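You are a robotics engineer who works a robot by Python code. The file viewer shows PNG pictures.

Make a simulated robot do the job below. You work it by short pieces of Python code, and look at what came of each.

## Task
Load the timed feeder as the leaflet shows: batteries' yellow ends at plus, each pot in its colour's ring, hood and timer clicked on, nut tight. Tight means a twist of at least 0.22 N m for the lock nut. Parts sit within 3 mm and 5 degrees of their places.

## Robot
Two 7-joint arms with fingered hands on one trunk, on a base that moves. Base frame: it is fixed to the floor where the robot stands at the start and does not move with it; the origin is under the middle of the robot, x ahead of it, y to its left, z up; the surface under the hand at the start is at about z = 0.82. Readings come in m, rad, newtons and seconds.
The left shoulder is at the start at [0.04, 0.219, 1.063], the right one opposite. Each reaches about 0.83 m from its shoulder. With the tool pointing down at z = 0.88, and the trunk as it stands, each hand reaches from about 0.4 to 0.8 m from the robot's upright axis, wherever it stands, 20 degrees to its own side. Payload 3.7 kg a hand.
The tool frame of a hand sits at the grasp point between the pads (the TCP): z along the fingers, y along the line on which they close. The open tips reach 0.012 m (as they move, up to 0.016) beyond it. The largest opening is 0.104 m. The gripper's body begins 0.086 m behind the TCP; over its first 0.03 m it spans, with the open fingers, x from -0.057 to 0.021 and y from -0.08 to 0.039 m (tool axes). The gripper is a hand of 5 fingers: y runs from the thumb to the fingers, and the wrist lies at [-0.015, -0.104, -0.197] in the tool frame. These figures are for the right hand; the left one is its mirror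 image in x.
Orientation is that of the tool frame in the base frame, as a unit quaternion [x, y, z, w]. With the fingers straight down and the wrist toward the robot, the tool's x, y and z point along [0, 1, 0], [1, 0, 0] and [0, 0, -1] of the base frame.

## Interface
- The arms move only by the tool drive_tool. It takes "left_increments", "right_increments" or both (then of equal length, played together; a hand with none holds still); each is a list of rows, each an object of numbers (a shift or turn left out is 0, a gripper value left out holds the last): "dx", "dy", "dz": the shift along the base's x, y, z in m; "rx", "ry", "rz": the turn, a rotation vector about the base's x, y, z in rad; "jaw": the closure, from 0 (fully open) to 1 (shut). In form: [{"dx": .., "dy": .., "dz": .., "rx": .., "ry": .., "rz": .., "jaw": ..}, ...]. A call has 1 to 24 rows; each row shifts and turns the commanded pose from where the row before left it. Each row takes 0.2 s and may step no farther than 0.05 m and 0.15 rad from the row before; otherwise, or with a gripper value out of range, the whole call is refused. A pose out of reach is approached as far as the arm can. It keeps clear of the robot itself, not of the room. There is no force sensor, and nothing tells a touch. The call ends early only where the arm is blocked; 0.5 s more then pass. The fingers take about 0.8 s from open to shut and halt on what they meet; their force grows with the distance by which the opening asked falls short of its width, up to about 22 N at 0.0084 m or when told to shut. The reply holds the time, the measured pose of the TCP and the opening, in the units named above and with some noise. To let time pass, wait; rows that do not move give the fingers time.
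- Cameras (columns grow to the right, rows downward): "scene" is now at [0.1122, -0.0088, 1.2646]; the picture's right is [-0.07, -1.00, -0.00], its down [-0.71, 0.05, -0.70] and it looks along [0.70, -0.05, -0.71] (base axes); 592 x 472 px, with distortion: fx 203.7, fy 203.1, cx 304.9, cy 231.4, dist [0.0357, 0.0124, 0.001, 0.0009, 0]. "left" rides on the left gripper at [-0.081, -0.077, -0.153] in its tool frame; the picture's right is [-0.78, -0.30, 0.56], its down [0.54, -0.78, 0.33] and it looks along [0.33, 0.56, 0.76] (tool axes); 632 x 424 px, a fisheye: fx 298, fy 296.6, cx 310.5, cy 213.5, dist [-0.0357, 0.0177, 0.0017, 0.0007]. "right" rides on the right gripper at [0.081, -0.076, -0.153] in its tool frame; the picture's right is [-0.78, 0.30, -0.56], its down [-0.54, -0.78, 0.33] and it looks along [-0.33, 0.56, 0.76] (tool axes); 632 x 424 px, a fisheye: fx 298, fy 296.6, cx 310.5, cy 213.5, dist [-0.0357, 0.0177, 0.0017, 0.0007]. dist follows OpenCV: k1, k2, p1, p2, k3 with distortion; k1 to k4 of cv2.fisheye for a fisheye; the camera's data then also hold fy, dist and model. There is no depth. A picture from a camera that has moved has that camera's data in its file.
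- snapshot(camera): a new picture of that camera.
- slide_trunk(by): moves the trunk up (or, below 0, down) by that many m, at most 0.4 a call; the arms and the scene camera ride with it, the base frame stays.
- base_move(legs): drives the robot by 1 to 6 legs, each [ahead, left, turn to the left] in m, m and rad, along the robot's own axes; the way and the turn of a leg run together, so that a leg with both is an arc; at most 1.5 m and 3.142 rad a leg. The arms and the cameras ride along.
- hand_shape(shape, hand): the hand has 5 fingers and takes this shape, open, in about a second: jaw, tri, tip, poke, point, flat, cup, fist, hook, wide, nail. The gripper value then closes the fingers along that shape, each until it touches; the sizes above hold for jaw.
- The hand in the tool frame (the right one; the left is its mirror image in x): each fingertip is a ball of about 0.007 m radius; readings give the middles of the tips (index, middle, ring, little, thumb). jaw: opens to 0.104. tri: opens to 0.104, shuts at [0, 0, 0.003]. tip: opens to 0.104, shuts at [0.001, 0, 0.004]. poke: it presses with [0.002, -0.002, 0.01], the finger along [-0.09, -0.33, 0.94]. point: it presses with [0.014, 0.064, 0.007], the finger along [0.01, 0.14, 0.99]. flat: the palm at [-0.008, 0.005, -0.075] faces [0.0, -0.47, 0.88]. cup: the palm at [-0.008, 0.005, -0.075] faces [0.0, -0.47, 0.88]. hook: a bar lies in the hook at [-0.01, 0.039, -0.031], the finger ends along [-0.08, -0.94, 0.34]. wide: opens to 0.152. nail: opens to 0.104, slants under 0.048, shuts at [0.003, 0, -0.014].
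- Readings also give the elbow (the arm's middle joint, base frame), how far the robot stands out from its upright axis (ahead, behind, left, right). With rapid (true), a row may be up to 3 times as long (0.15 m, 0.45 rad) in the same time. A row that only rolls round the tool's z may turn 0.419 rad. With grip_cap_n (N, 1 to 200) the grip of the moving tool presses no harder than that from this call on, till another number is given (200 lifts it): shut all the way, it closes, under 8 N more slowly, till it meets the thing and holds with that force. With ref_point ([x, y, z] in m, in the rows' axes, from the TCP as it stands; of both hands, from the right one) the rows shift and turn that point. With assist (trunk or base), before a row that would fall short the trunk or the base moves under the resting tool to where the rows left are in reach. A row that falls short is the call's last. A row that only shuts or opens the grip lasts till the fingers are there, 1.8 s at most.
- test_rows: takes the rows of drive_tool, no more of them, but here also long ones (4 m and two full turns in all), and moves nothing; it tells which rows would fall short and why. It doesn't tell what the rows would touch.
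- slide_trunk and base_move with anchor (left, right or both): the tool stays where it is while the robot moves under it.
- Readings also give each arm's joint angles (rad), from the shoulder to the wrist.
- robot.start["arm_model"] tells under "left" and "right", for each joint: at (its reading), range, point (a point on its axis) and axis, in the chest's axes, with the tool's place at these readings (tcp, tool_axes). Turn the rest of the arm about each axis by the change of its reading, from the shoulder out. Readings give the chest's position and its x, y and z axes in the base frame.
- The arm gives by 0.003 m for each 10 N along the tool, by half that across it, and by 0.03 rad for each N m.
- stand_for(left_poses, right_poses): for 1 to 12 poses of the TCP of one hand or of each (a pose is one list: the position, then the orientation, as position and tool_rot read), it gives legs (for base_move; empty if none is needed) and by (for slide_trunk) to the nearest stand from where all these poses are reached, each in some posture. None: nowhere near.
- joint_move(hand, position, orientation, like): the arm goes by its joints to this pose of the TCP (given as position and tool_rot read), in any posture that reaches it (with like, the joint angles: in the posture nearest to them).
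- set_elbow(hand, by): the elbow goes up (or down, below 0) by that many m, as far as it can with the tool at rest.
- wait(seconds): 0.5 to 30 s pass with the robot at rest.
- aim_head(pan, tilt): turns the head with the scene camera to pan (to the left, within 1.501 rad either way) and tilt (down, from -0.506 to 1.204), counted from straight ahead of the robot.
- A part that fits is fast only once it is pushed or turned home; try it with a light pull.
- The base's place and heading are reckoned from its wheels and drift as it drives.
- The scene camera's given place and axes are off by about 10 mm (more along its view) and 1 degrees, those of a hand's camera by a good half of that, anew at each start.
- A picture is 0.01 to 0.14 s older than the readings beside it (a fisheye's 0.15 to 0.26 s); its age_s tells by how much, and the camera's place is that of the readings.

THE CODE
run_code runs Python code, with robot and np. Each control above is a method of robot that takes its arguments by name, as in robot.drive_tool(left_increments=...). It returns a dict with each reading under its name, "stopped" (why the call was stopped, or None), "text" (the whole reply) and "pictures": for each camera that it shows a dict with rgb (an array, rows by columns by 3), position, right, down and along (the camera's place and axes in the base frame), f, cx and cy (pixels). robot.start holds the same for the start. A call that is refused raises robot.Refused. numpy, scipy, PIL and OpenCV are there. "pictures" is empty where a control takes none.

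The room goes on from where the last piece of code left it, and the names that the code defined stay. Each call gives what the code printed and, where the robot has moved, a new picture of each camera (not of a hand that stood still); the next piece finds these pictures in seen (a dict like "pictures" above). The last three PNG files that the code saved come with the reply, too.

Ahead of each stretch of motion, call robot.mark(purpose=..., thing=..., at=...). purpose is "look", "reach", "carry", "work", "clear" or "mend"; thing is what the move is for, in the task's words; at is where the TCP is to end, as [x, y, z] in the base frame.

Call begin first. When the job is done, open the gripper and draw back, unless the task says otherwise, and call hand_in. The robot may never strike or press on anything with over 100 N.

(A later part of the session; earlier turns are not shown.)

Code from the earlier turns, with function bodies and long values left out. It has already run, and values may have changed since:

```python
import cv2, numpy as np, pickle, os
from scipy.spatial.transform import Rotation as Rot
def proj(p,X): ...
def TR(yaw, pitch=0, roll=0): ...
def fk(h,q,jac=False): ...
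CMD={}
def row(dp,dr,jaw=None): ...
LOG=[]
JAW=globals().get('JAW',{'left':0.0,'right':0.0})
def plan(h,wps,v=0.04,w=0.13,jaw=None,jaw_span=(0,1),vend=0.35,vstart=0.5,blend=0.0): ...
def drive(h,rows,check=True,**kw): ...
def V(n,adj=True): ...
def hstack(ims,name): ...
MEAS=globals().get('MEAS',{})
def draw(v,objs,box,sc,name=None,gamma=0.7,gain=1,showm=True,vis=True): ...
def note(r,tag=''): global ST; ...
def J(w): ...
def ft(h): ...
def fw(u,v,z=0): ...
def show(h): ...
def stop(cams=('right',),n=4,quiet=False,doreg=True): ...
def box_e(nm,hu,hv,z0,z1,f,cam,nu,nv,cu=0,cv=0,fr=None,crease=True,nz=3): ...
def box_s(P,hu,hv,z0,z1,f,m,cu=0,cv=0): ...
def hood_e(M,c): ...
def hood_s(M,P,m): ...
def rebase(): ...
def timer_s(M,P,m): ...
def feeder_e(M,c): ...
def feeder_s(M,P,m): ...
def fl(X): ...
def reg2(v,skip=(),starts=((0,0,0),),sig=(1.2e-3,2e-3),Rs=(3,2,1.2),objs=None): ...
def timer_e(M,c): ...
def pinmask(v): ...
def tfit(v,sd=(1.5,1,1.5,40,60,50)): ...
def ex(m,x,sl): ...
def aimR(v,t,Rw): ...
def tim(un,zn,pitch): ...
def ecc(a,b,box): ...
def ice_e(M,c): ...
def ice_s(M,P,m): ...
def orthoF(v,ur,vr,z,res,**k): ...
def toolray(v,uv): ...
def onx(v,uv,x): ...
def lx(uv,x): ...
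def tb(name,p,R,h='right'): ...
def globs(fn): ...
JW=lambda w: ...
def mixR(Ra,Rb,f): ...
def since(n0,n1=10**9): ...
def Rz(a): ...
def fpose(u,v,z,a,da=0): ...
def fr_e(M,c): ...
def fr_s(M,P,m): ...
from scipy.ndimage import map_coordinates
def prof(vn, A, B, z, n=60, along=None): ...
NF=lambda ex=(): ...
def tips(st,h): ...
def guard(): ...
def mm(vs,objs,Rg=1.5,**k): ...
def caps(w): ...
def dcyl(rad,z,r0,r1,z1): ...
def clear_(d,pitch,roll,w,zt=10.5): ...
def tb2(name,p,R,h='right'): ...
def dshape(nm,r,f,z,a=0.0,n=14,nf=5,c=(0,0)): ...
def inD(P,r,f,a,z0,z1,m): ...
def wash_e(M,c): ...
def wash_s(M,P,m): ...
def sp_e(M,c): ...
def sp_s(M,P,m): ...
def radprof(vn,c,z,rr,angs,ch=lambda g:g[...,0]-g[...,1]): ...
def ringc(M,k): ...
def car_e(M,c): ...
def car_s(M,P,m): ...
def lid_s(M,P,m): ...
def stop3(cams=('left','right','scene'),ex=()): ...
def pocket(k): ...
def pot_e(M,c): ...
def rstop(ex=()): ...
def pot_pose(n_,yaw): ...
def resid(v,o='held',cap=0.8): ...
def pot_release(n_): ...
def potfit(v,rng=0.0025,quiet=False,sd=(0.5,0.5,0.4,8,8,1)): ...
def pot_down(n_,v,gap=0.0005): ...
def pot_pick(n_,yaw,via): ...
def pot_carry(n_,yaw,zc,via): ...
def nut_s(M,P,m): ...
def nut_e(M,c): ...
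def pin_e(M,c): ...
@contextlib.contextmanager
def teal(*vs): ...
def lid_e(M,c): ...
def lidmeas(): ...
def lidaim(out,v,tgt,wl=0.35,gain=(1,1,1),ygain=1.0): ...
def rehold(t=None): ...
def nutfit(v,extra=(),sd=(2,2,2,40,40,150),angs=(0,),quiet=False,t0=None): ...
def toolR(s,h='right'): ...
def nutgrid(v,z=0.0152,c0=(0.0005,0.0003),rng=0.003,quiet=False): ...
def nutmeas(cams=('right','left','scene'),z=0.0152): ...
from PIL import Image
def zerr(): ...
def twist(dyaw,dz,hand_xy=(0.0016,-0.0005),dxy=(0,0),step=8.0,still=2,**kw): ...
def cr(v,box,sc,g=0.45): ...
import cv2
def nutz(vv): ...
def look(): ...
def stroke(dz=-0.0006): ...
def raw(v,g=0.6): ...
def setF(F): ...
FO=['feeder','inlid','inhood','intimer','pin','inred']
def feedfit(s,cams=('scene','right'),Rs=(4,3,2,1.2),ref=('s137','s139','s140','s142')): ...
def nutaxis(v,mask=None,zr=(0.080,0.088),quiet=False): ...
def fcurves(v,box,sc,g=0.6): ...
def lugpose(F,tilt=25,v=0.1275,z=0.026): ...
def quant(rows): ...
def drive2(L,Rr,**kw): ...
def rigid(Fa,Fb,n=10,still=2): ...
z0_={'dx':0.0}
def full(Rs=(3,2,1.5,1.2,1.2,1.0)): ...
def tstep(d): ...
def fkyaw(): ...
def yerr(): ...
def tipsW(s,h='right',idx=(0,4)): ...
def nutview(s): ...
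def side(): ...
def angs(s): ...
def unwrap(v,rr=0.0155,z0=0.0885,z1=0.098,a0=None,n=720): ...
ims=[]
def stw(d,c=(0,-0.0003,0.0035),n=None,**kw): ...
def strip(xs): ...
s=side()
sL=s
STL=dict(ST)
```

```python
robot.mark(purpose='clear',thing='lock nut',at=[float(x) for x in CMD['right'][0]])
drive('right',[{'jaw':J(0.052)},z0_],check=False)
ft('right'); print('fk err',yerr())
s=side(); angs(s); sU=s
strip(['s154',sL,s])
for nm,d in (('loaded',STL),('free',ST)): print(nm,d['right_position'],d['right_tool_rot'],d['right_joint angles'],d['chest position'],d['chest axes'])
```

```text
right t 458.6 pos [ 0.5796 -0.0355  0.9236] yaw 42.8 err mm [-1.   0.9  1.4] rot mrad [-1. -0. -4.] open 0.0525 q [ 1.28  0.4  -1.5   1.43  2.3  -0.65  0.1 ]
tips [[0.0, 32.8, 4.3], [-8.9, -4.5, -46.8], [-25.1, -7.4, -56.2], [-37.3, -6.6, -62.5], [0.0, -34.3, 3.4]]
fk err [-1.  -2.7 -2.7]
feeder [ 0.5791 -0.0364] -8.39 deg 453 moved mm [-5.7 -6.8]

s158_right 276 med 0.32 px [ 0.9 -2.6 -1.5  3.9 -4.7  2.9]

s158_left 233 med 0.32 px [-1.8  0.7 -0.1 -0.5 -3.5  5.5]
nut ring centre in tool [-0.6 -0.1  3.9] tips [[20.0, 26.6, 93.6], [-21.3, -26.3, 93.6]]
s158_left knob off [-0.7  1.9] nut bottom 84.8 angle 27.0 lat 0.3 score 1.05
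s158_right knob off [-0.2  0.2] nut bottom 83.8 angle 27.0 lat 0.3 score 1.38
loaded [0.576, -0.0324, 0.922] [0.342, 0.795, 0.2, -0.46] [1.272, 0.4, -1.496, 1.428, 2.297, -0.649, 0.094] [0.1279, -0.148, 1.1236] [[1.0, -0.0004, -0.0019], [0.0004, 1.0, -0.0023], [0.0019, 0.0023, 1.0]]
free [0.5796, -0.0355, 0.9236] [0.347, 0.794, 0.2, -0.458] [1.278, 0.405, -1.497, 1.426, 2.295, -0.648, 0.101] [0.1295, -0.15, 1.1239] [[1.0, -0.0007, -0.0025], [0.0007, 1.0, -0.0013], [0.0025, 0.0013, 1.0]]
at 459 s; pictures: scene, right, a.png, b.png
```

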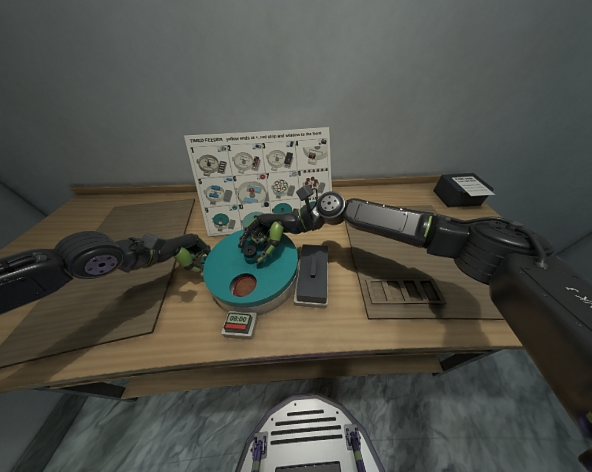

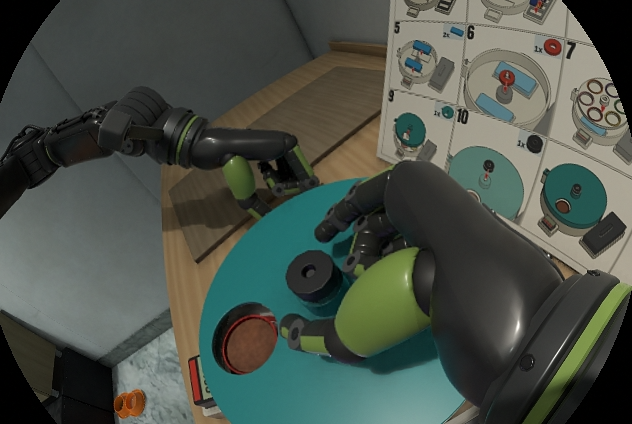

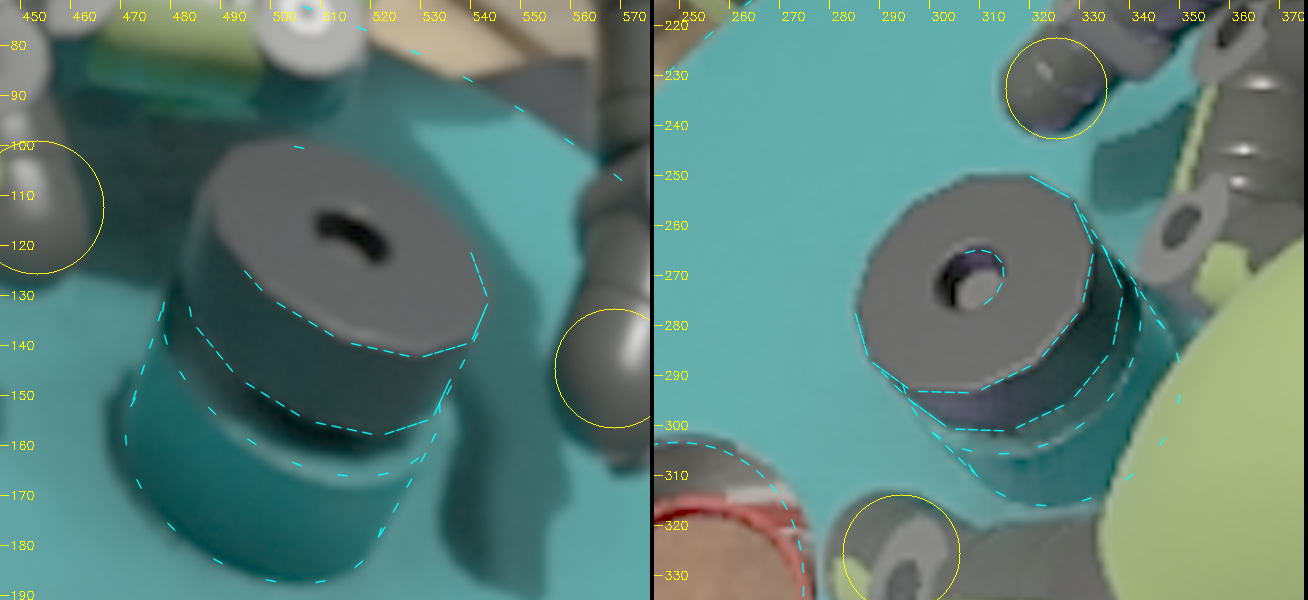

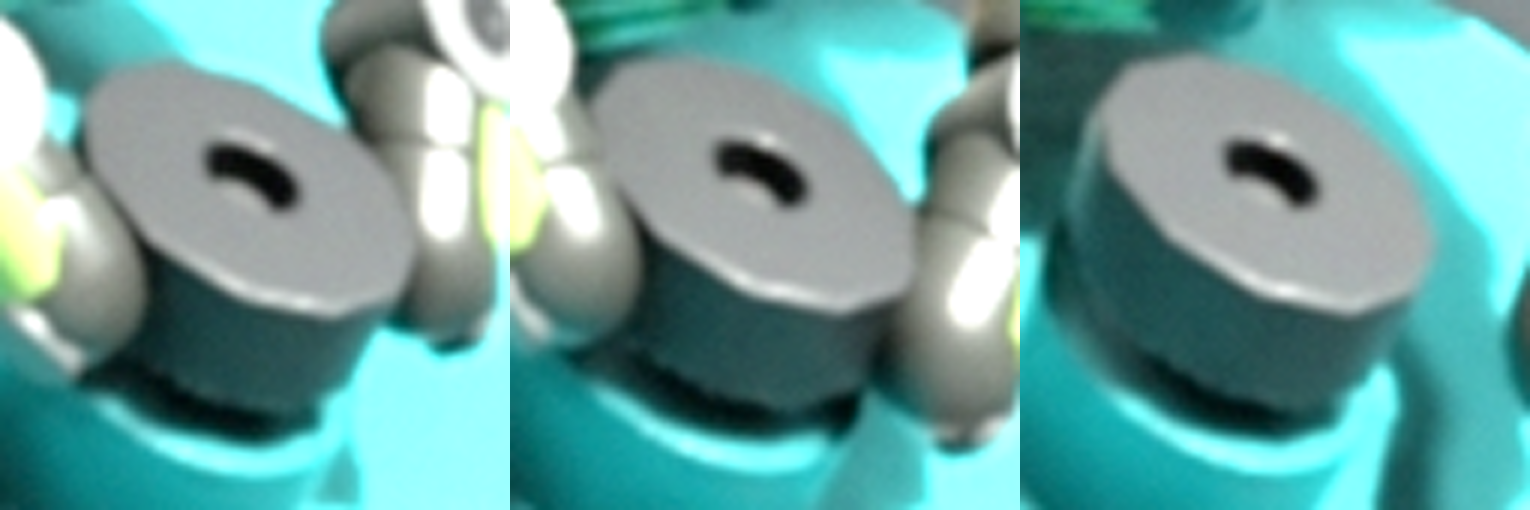

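```python
def rq(d,h): return Rot.from_quat(d[h+'_tool_rot'])
prev=None
for i,(tag,d) in enumerate(LOG):
    if 'right_position' not in d: continue
    if prev is not None:
        for h in ('right','left'):
            dp=(np.array(d[h+'_position'])-prev[h+'_position'])*1000; dr=(rq(d,h)*rq(prev,h).inv()).as_rotvec()*1000
            if (h in tag or tag in('grip','jaw')) and np.linalg.norm(dp)<9 and np.linalg.norm(dr)<40 and np.linalg.norm(dp)>2.2 and d['t']<330:
                print(i,h[0],tag[:6],d['t'],'z %.4f'%d[h+'_position'][2],'op %.3f'%d[h+'_opening'],'dp',dp.round(1),'dr',dr.round(0),'dq',((np.array(d[h+'_joint angles'])-prev[h+'_joint angles'])*1000).round().astype(int),'ch',((np.array(d['chest position'])-prev['chest position'])*1000).round(1))
    prev=d
```

```text
30 r drive  57.8 z 0.8665 op 0.026 dp [-1.9  1.6 -0.5] dr [-1. -1.  1.] dq [-2 -1  0  5 -2 -4  4] ch [0.2 0.  0. ]
45 r drive  85.4 z 0.8819 op 0.013 dp [-0.8 -0.6 -8.6] dr [-0. -2. -0.] dq [-18  -3 -13  -7 -11  21 -11] ch [-0.1  0.2  1.6]
49 r drive  89.7 z 0.8854 op 0.028 dp [ 1.1 -0.8  2.6] dr [ 4. -6. -0.] dq [ 3  2  4  0  2 -3  0] ch [-0.2 -0.3  0. ]
57 r drive  105.6 z 0.8591 op 0.043 dp [ 1.2  0.3 -8.5] dr [ 2. -4. -8.] dq [-18  -2 -11 -14 -23   2   3] ch [0.5 0.2 0.3]
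63 r drive  115.0 z 0.8544 op 0.043 dp [-0.3  0.6 -2.9] dr [4. 4. 1.] dq [ -9   5  -5  -7 -11  14  -2] ch [-1.   1.2  0.2]
76 r drive  137.9 z 0.8413 op 0.098 dp [ 2.3  1.1 -1.9] dr [ 4. -0.  0.] dq [ -4  -3   0 -11   2   5  -9] ch [-0.4 -0.3  0. ]
82 r drive  147.5 z 0.8450 op 0.042 dp [0.2 3.2 0.8] dr [4. 1. 0.] dq [-3 -4  2 -3  0  2  0] ch [-0.4  0.4  0. ]
87 r drive  156.9 z 0.8485 op 0.036 dp [-1.9  4.1  0.7] dr [  1.   3. -21.] dq [  0 -18   7 -17   4 -19   9] ch [0. 0. 0.]
99 r drive  179.9 z 0.8935 op 0.035 dp [ 0.7  1.4 -7.4] dr [0. 0. 0.] dq [-12  -2  -4  -5  -9   5 -11] ch [-0.1 -0.1  0. ]
110 l drive  200.9 z 0.9137 op 0.024 dp [ 0.2 -0.6 -3. ] dr [0. 0. 0.] dq [ -5  -4  -2  -2 -11   2   6] ch [0. 0. 0.]
111 l drive  202.4 z 0.9063 op 0.024 dp [-0.1 -0.5 -7.4] dr [0. 0. 0.] dq [-14  -3  -5  -1 -15  10   3] ch [0. 0. 0.]
114 l drive  206.9 z 0.8801 op 0.049 dp [-1.8  1.4 -0.8] dr [0. 4. 0.] dq [ 0  0  0  2  2 -4  2] ch [ 2.   1.2 -0.2]
125 r drive  231.2 z 0.8794 op 0.057 dp [-0.1 -0.6 -2.3] dr [0. 0. 0.] dq [-2 -2  0 -1 -1  2  0] ch [0. 0. 0.]
140 r drive  274.2 z 0.8807 op 0.057 dp [ 1.8  1.3 -1.7] dr [-2.  0.  0.] dq [-2  0  2 -1  2  0 -4] ch [-0.3 -0.1  0. ]
155 l drive  313.4 z 0.9418 op 0.024 dp [-3.5 -0.4 -2.8] dr [  0.   3. -37.] dq [ -7  18   0   9   3  28 -37] ch [0. 0. 0.]
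156 l drive  314.9 z 0.9346 op 0.024 dp [ 1.2  1.5 -7.2] dr [ -1.   5. -17.] dq [-14   8  -7  -2 -14  23 -17] ch [0.1 0.  0. ]
159 l drive  320.4 z 0.9063 op 0.046 dp [-2.1 -0.7 -0.1] dr [-3.  6. -3.] dq [ 0  2  0  0  7  4 -5] ch [0.  0.1 0. ]
162 r drive  327.7 z 0.9392 op 0.017 dp [ 1.9  0.5 -2.3] dr [0. 0. 0.] dq [ -5  -5   0 -11  -6   0  -7] ch [ 0.  -0.1  0. ]
163 r drive  329.0 z 0.9342 op 0.017 dp [ 0.1  1.1 -5. ] dr [0. 0. 0.] dq [-7 -5 -2 -8 -5  2 -7] ch [ 0.1 -0.1  0. ]
at 459 s; pictures: none, as the robot has not moved
```

```python
E={d['t']:d for tag,d in LOG if 't' in d and d['t']>430}
print(list(E))
def cmp(a,b):
    A,B=E[a],E[b]; Rb=rq(B,'right')
    dp=(np.array(A['right_position'])-B['right_position'])*1000; dc=(np.array(A['chest position'])-B['chest position'])*1000
    def fkp(d):
        o=fk('right',np.array(d['right_joint angles'])); Ca=np.array(d['chest axes']).T; Rm=o[1] if not hasattr(o[1],'as_matrix') else o[1].as_matrix()
        return np.array(o[0]),Rot.from_matrix(Rm),Rot.from_matrix(Ca@Rm)
    pa,Ra,Rwa=fkp(A); pb,Rb2,Rwb=fkp(B)
    print(a,b,'dp',dp.round(1),'tool',Rb.inv().apply(dp).round(1),'chest',dc.round(1),'arm only',((pa-pb)*1000).round(1),'tool',Rb2.inv().apply((pa-pb)*1000).round(1))
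    print('   rot world',((Rwa*Rwb.inv()).as_rotvec()*1000).round(1),'arm only',((Ra*Rb2.inv()).as_rotvec()*1000).round(1),'dq',((np.array(A['right_joint angles'])-B['right_joint angles'])*1000).round())
cmp(442.7,444.4); cmp(438.4,440.3); cmp(457.1,458.6)
```

```text
[430.2, 434.0, 435.8, 438.4, 440.3, 441.6, 442.7, 444.4, 448.3, 449.2, 451.9, 454.1, 455.2, 456.3, 457.1, 458.6]
442.7 444.4 dp [4.6 1.3 2.5] tool [-4.5 -1.7 -2.5] chest [0.4 1.6 0. ] arm only [ 2.5 -0.3  1. ] tool [-1.8 -1.7 -1. ]
   rot world [ 2.3 -2.7 -2.9] arm only [ 3.7 -3.1 -3. ] dq [ 1.  0.  2. -7.  0.  0. -5.]
438.4 440.3 dp [-2.9 -0.4 -0.2] tool [2.  2.1 0.2] chest [-1.2 -0.4  1.3] arm only [-1.4 -0.1 -1.1] tool [0.9 1.1 1.1]
   rot world [-1.2  2.9 11.4] arm only [-1.5  4.2 11.4] dq [  0.  -5.  -7.  -7.   7.  -7. -11.]
457.1 458.6 dp [-3.6  3.1 -1.6] tool [ 1.  -0.5  4.9] chest [-1.6  2.  -0.3] arm only [-3.8  2.5 -1.3] tool [ 1.1 -1.1  4.5]
   rot world [ 2.7  0.5 10.2] arm only [3.7 1.1 9.9] dq [-6. -5.  1.  2.  2. -1. -7.]
at 459 s; pictures: none, as the robot has not moved
```

```python
robot.mark(purpose='work',thing='lock nut',at=[float(x) for x in CMD['right'][0]])
def arc(p,Rr,d,c,n,shift=(0,0,0),jaw=None):
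    ax=p+Rr.apply(c); rows=[]; prev=p.copy()
    for i in range(1,n+1):
        Ri=Rot.from_euler('z',np.radians(d*i/n))*Rr; pi=ax-Ri.apply(np.array(c)-np.array(shift)*i/n); rows.append(row(pi-prev,[0,0,np.radians(d/n)],jaw)); prev=pi
    return rows,pi,Ri
p,Rr=CMD['right']
r1,p1,R1=arc(p,Rr,23,(-0.0006,-0.0001,0.0039),3,shift=(-0.0003,0,0.0012))
r2,p2,R2=arc(p1,R1,-30,(-0.0003,-0.0001,0.0027),4,jaw=1.0)
drive('right',quant(r1+[z0_,{'jaw':1.0},{'jaw':1.0}]+r2),grip_cap_n=200)
ft('right'); print('fk err',yerr())
s=side(); sL=s
strip([sU,s])
```

```text
right t 462.6 pos [ 0.5734 -0.0306  0.9222] yaw 36.5 err mm [-6.4  5.3  0.9] rot mrad [ 4.  2. 10.] open 0.0206 q [ 1.33  0.45 -1.6   1.56  2.23 -0.45  0.26]
tips [[-0.4, 16.0, 3.0], [-8.2, -3.5, -57.8], [-25.3, -6.6, -65.6], [-37.2, -5.9, -69.7], [-0.8, -17.0, 2.0]]
fk err [ 0.5  1.  10.5]
feeder [ 0.5791 -0.0369] -8.33 deg 460 moved mm [-5.7 -7.4]

s159_right 189 med 0.35 px [ 1.3 -2.2 -0.3  0.7 -8.2  4.3]

s159_left 211 med 0.27 px [-1.1  0.3  0.3  1.5 -0.1  3.5]
nut ring centre in tool [-4.1  0.9 -3.6] tips [[5.2, 16.5, 93.1], [-17.3, -7.6, 93.0]]
at 463 s; pictures: scene, right, a.png, b.png
```

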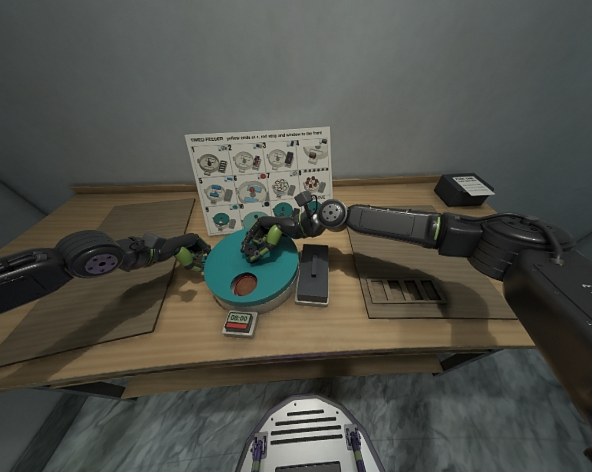

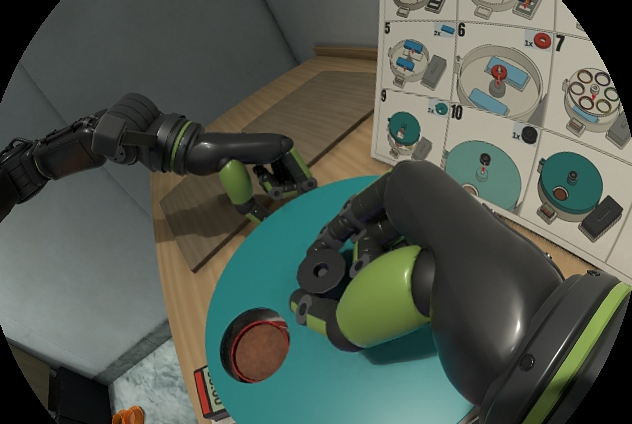

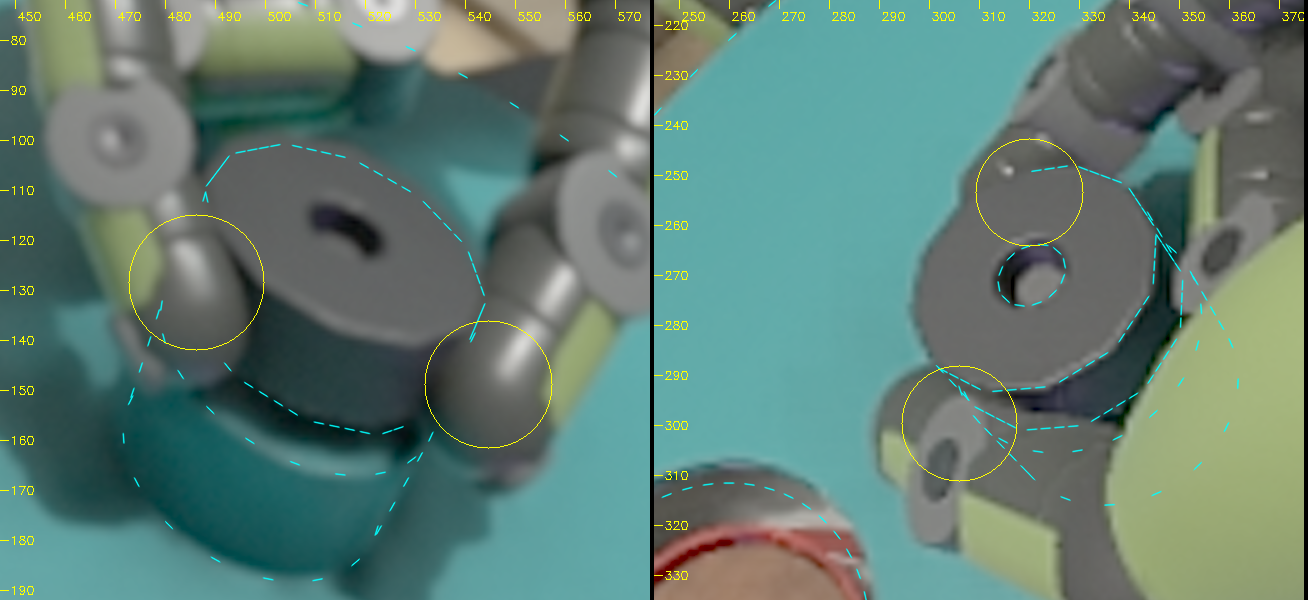

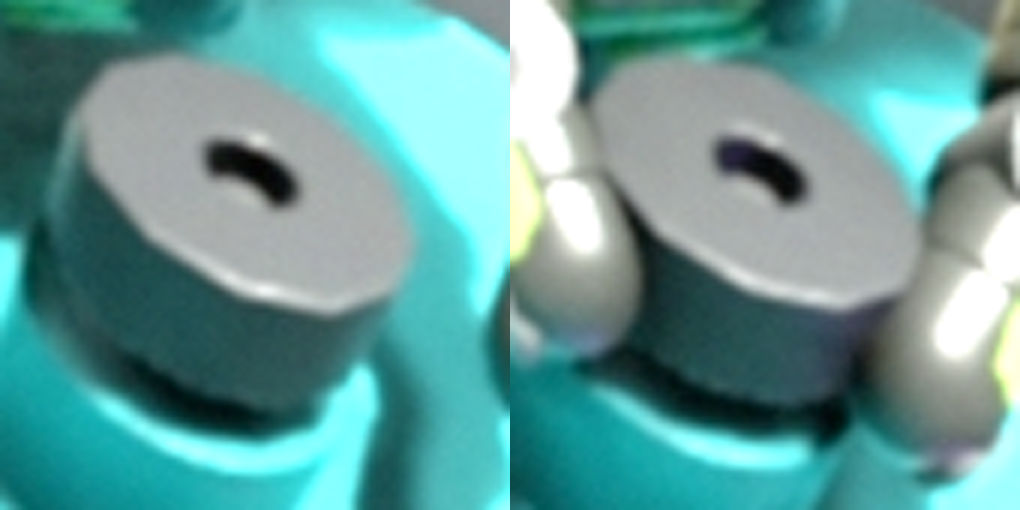

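```python
robot.mark(purpose='clear',thing='lock nut',at=[float(x) for x in CMD['right'][0]])
drive('right',[{'jaw':J(0.06)},z0_],check=False)
ft('right'); print('fk err',yerr())
s=side(); angs(s)
strip([sU,sL,s])
show('left')
```

```text
right t 463.9 pos [ 0.5772 -0.0348  0.9215] yaw 35.7 err mm [-2.6  1.1  0.2] rot mrad [-0. -0. -4.] open 0.06 q [ 1.33  0.46 -1.6   1.56  2.22 -0.44  0.27]
tips [[0.0, 36.7, 4.2], [-8.1, -3.0, -47.8], [-25.1, -6.9, -56.7], [-36.1, -8.9, -62.4], [0.0, -39.0, 3.8]]
fk err [-1.   0.1 -1.8]
feeder [ 0.5789 -0.0367] -8.26 deg 454 moved mm [-5.9 -7.2]

s160_right 244 med 0.37 px [ 1.4 -3.3 -1.5  4.2 -1.6 -1.8]

s160_left 233 med 0.32 px [-2.   1.  -0.3 -0.6 -2.5  6.1]
nut ring centre in tool [0.2 0.1 1.4] tips [[24.6, 27.6, 91.6], [-29.6, -25.2, 91.5]]
s160_left knob off [-0.5  1.9] nut bottom 85.0 angle 27.0 lat 0.3 score 1.09
s160_right knob off [-0.7  1.3] nut bottom 82.4 angle 27.0 lat 0.6 score 1.39
left t 463.9 pos [0.5988 0.088  0.8523] yaw -8.2 err mm [-1.2  0.9  1. ] rot mrad [-4.  0.  5.] open 0.016 q [ 1.3   1.28 -1.58  1.95  1.35 -0.59  0.72]
at 464 s; pictures: scene, right, a.png, b.png
```

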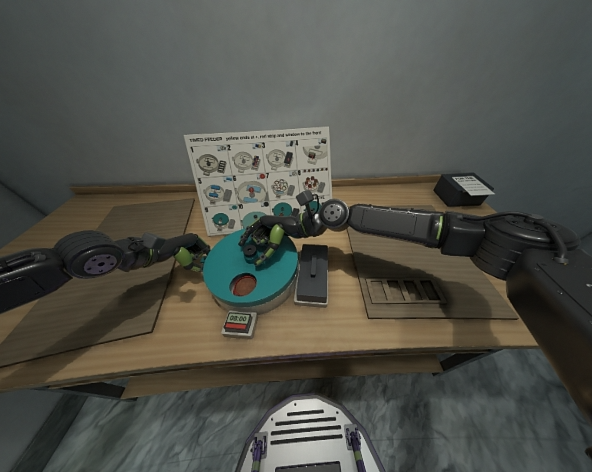

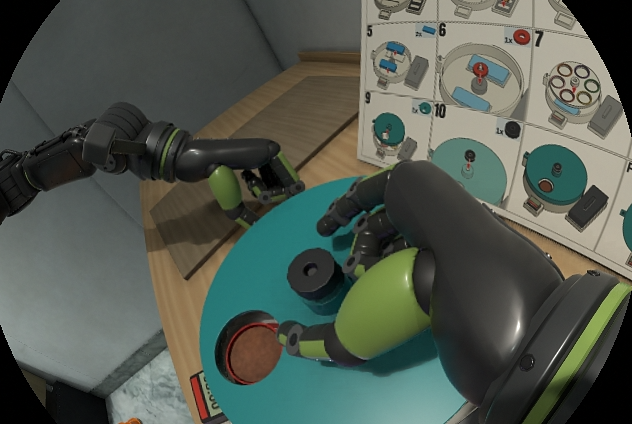

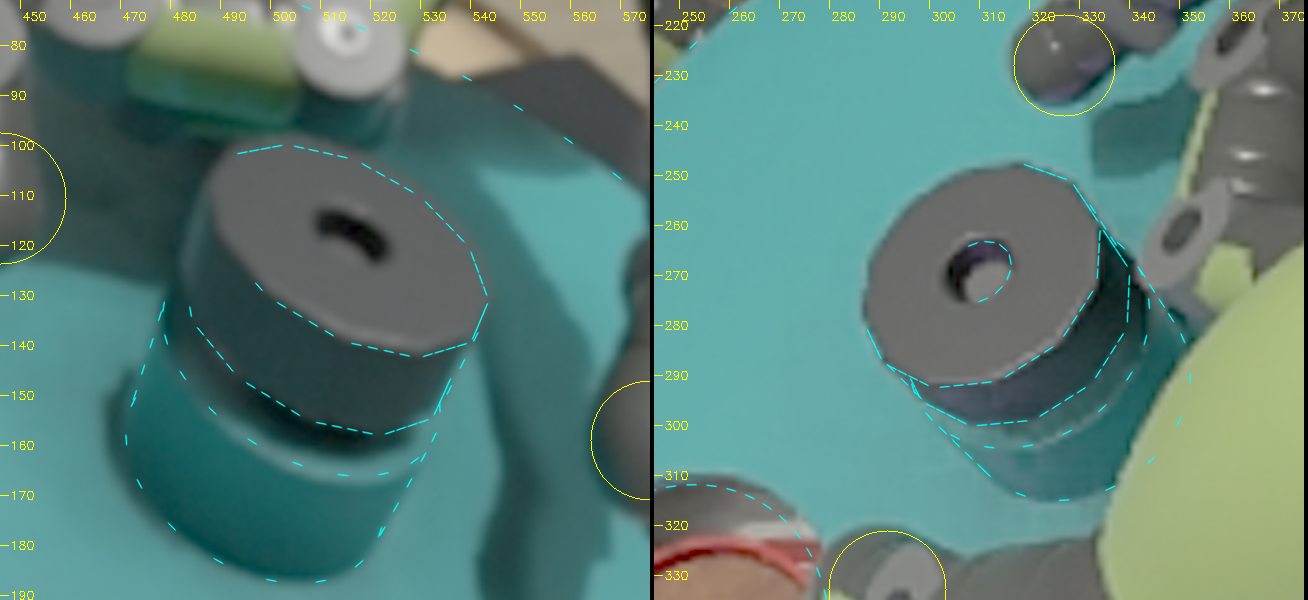

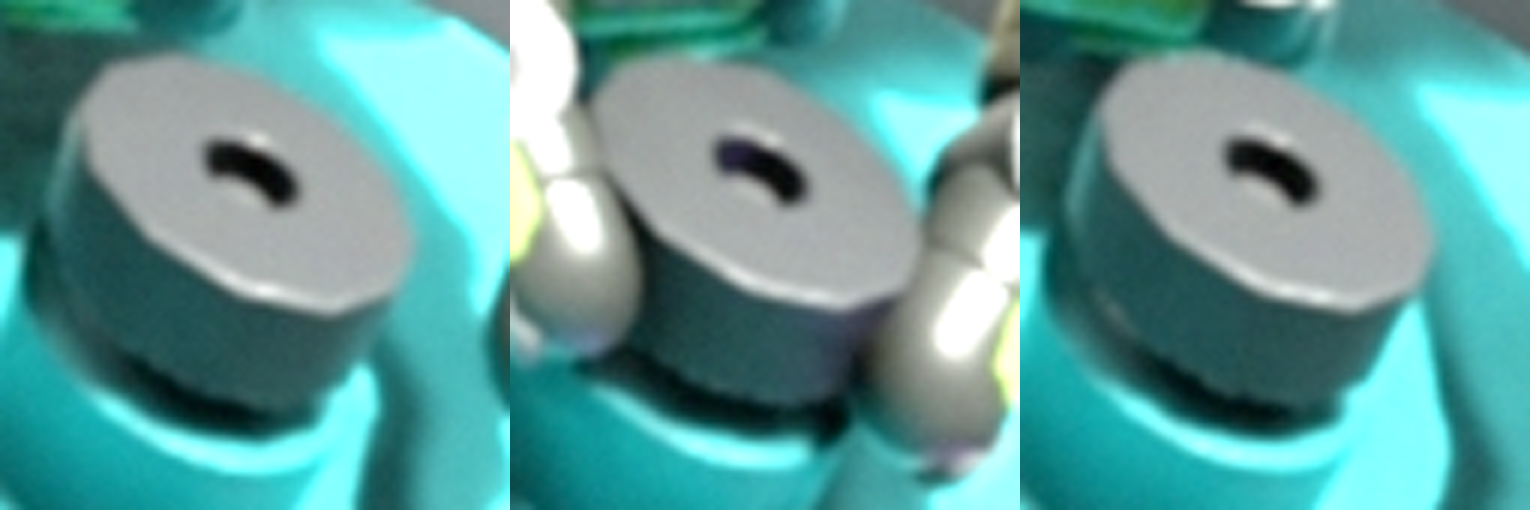

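```python
pR,RR=CMD['right']; pL,RL=CMD['left']
zt=RR.apply([0,0,1]); zl=RL.apply([0,0,1])
endR=np.array([0.60,-0.19,1.0]); endL=np.array([0.59,0.20,0.97])
robot.mark(purpose='clear',thing='timed feeder',at=[float(x) for x in endR])
rowsR=plan('right',[(pR-0.02*zt+[0,0,0.022],RR),(endR,TR(40,0,40))],v=0.022,w=0.1,jaw=0.0,jaw_span=(0.1,0.7))
rowsL=[{'jaw':J(0.05)},z0_]
JAW['left']=J(0.05)
rowsL+=plan('left',[(pL-0.06*zl,RL),(endL,RL)],v=0.022,w=0.1,jaw=0.0,jaw_span=(0.4,1.0))
print(len(rowsR),len(rowsL))
drive2(rowsL+[z0_],rowsR+[z0_])
s=stop(cams=('right','left','scene'),doreg=False)
for k in range(2): feedfit(s,cams=('scene',),Rs=(2,1.5,1.2,1.0))
MEAS[s+'_scene']=[]
hstack([draw(s+'_scene',FO+['innut'],(170,200,350,360),4,gamma=0.7),cr(s+'_scene',(170,200,350,360),4,0.7)],'/tmp/a.png')
```

```text
10 12
left t 466.8 pos [0.5893 0.2005 0.9724] yaw -8.2 err mm [-0.7  0.5  2.4] rot mrad [-4.  0.  5.] open 0.0943 q [ 1.45  1.49 -1.38  1.8   1.87 -0.93  0.23]
right t 466.8 pos [ 0.5984 -0.1886  1.0019] yaw 40.2 err mm [-1.6  1.4  1.9] rot mrad [ 4. -0.  3.] open 0.0981 q [ 1.61  0.78 -1.57  1.67  2.16 -0.83  0.22]
feeder [ 0.579  -0.0368] -8.26 deg 502 moved mm [-5.8 -7.2]
feeder [ 0.579  -0.0367] -8.26 deg 502 moved mm [-5.8 -7.2]
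at 469 s; pictures: scene, right, left, a.png
```

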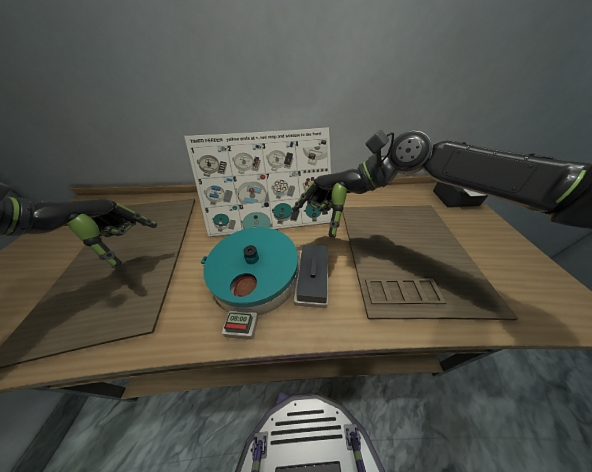

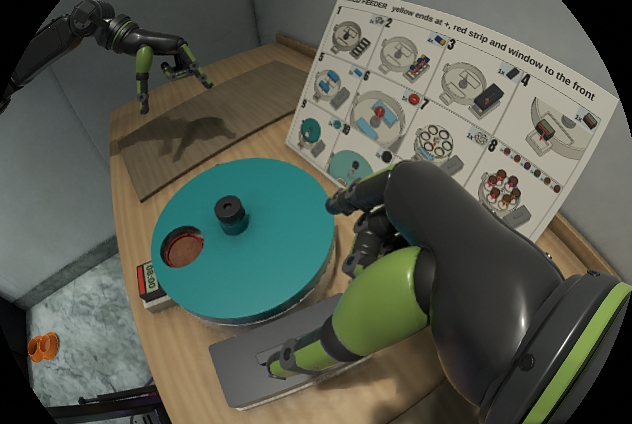

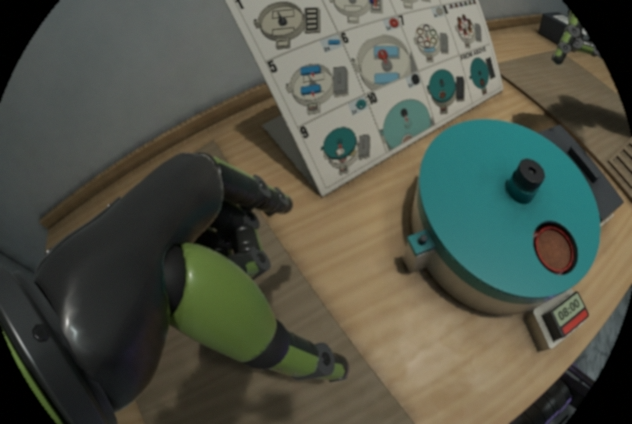

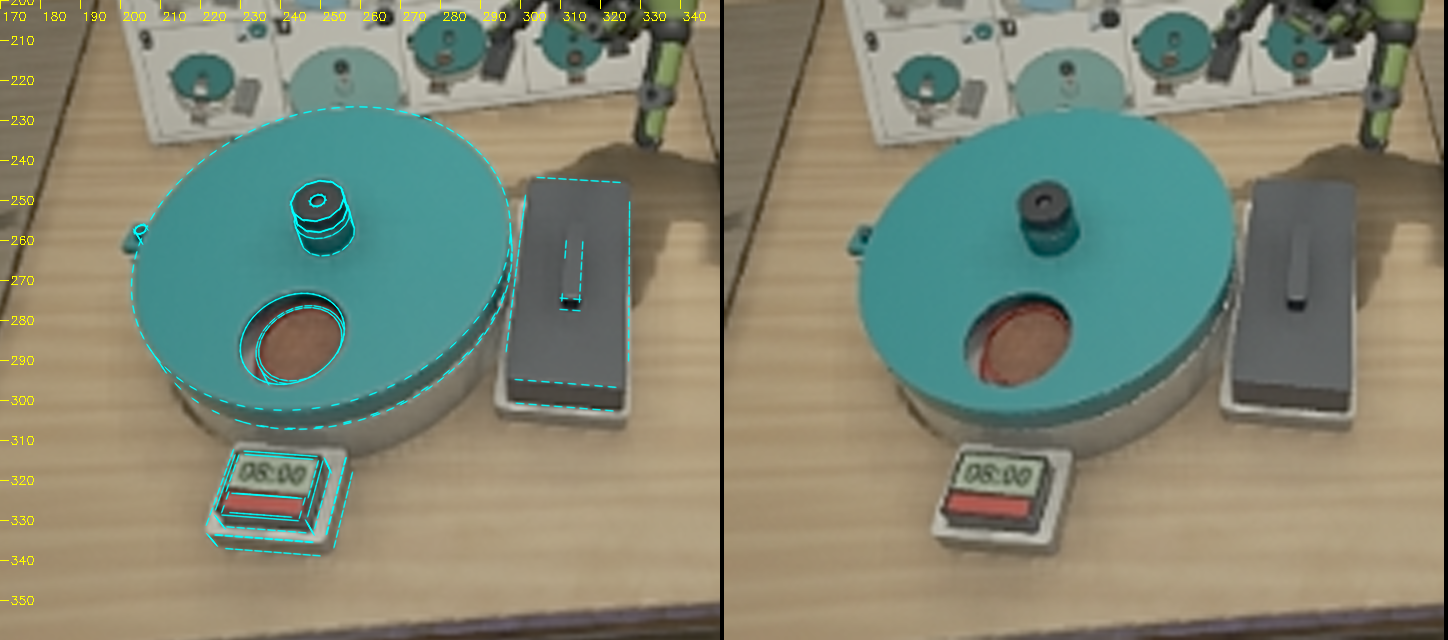

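Request:
hand_in()

```text
Handed in.
```

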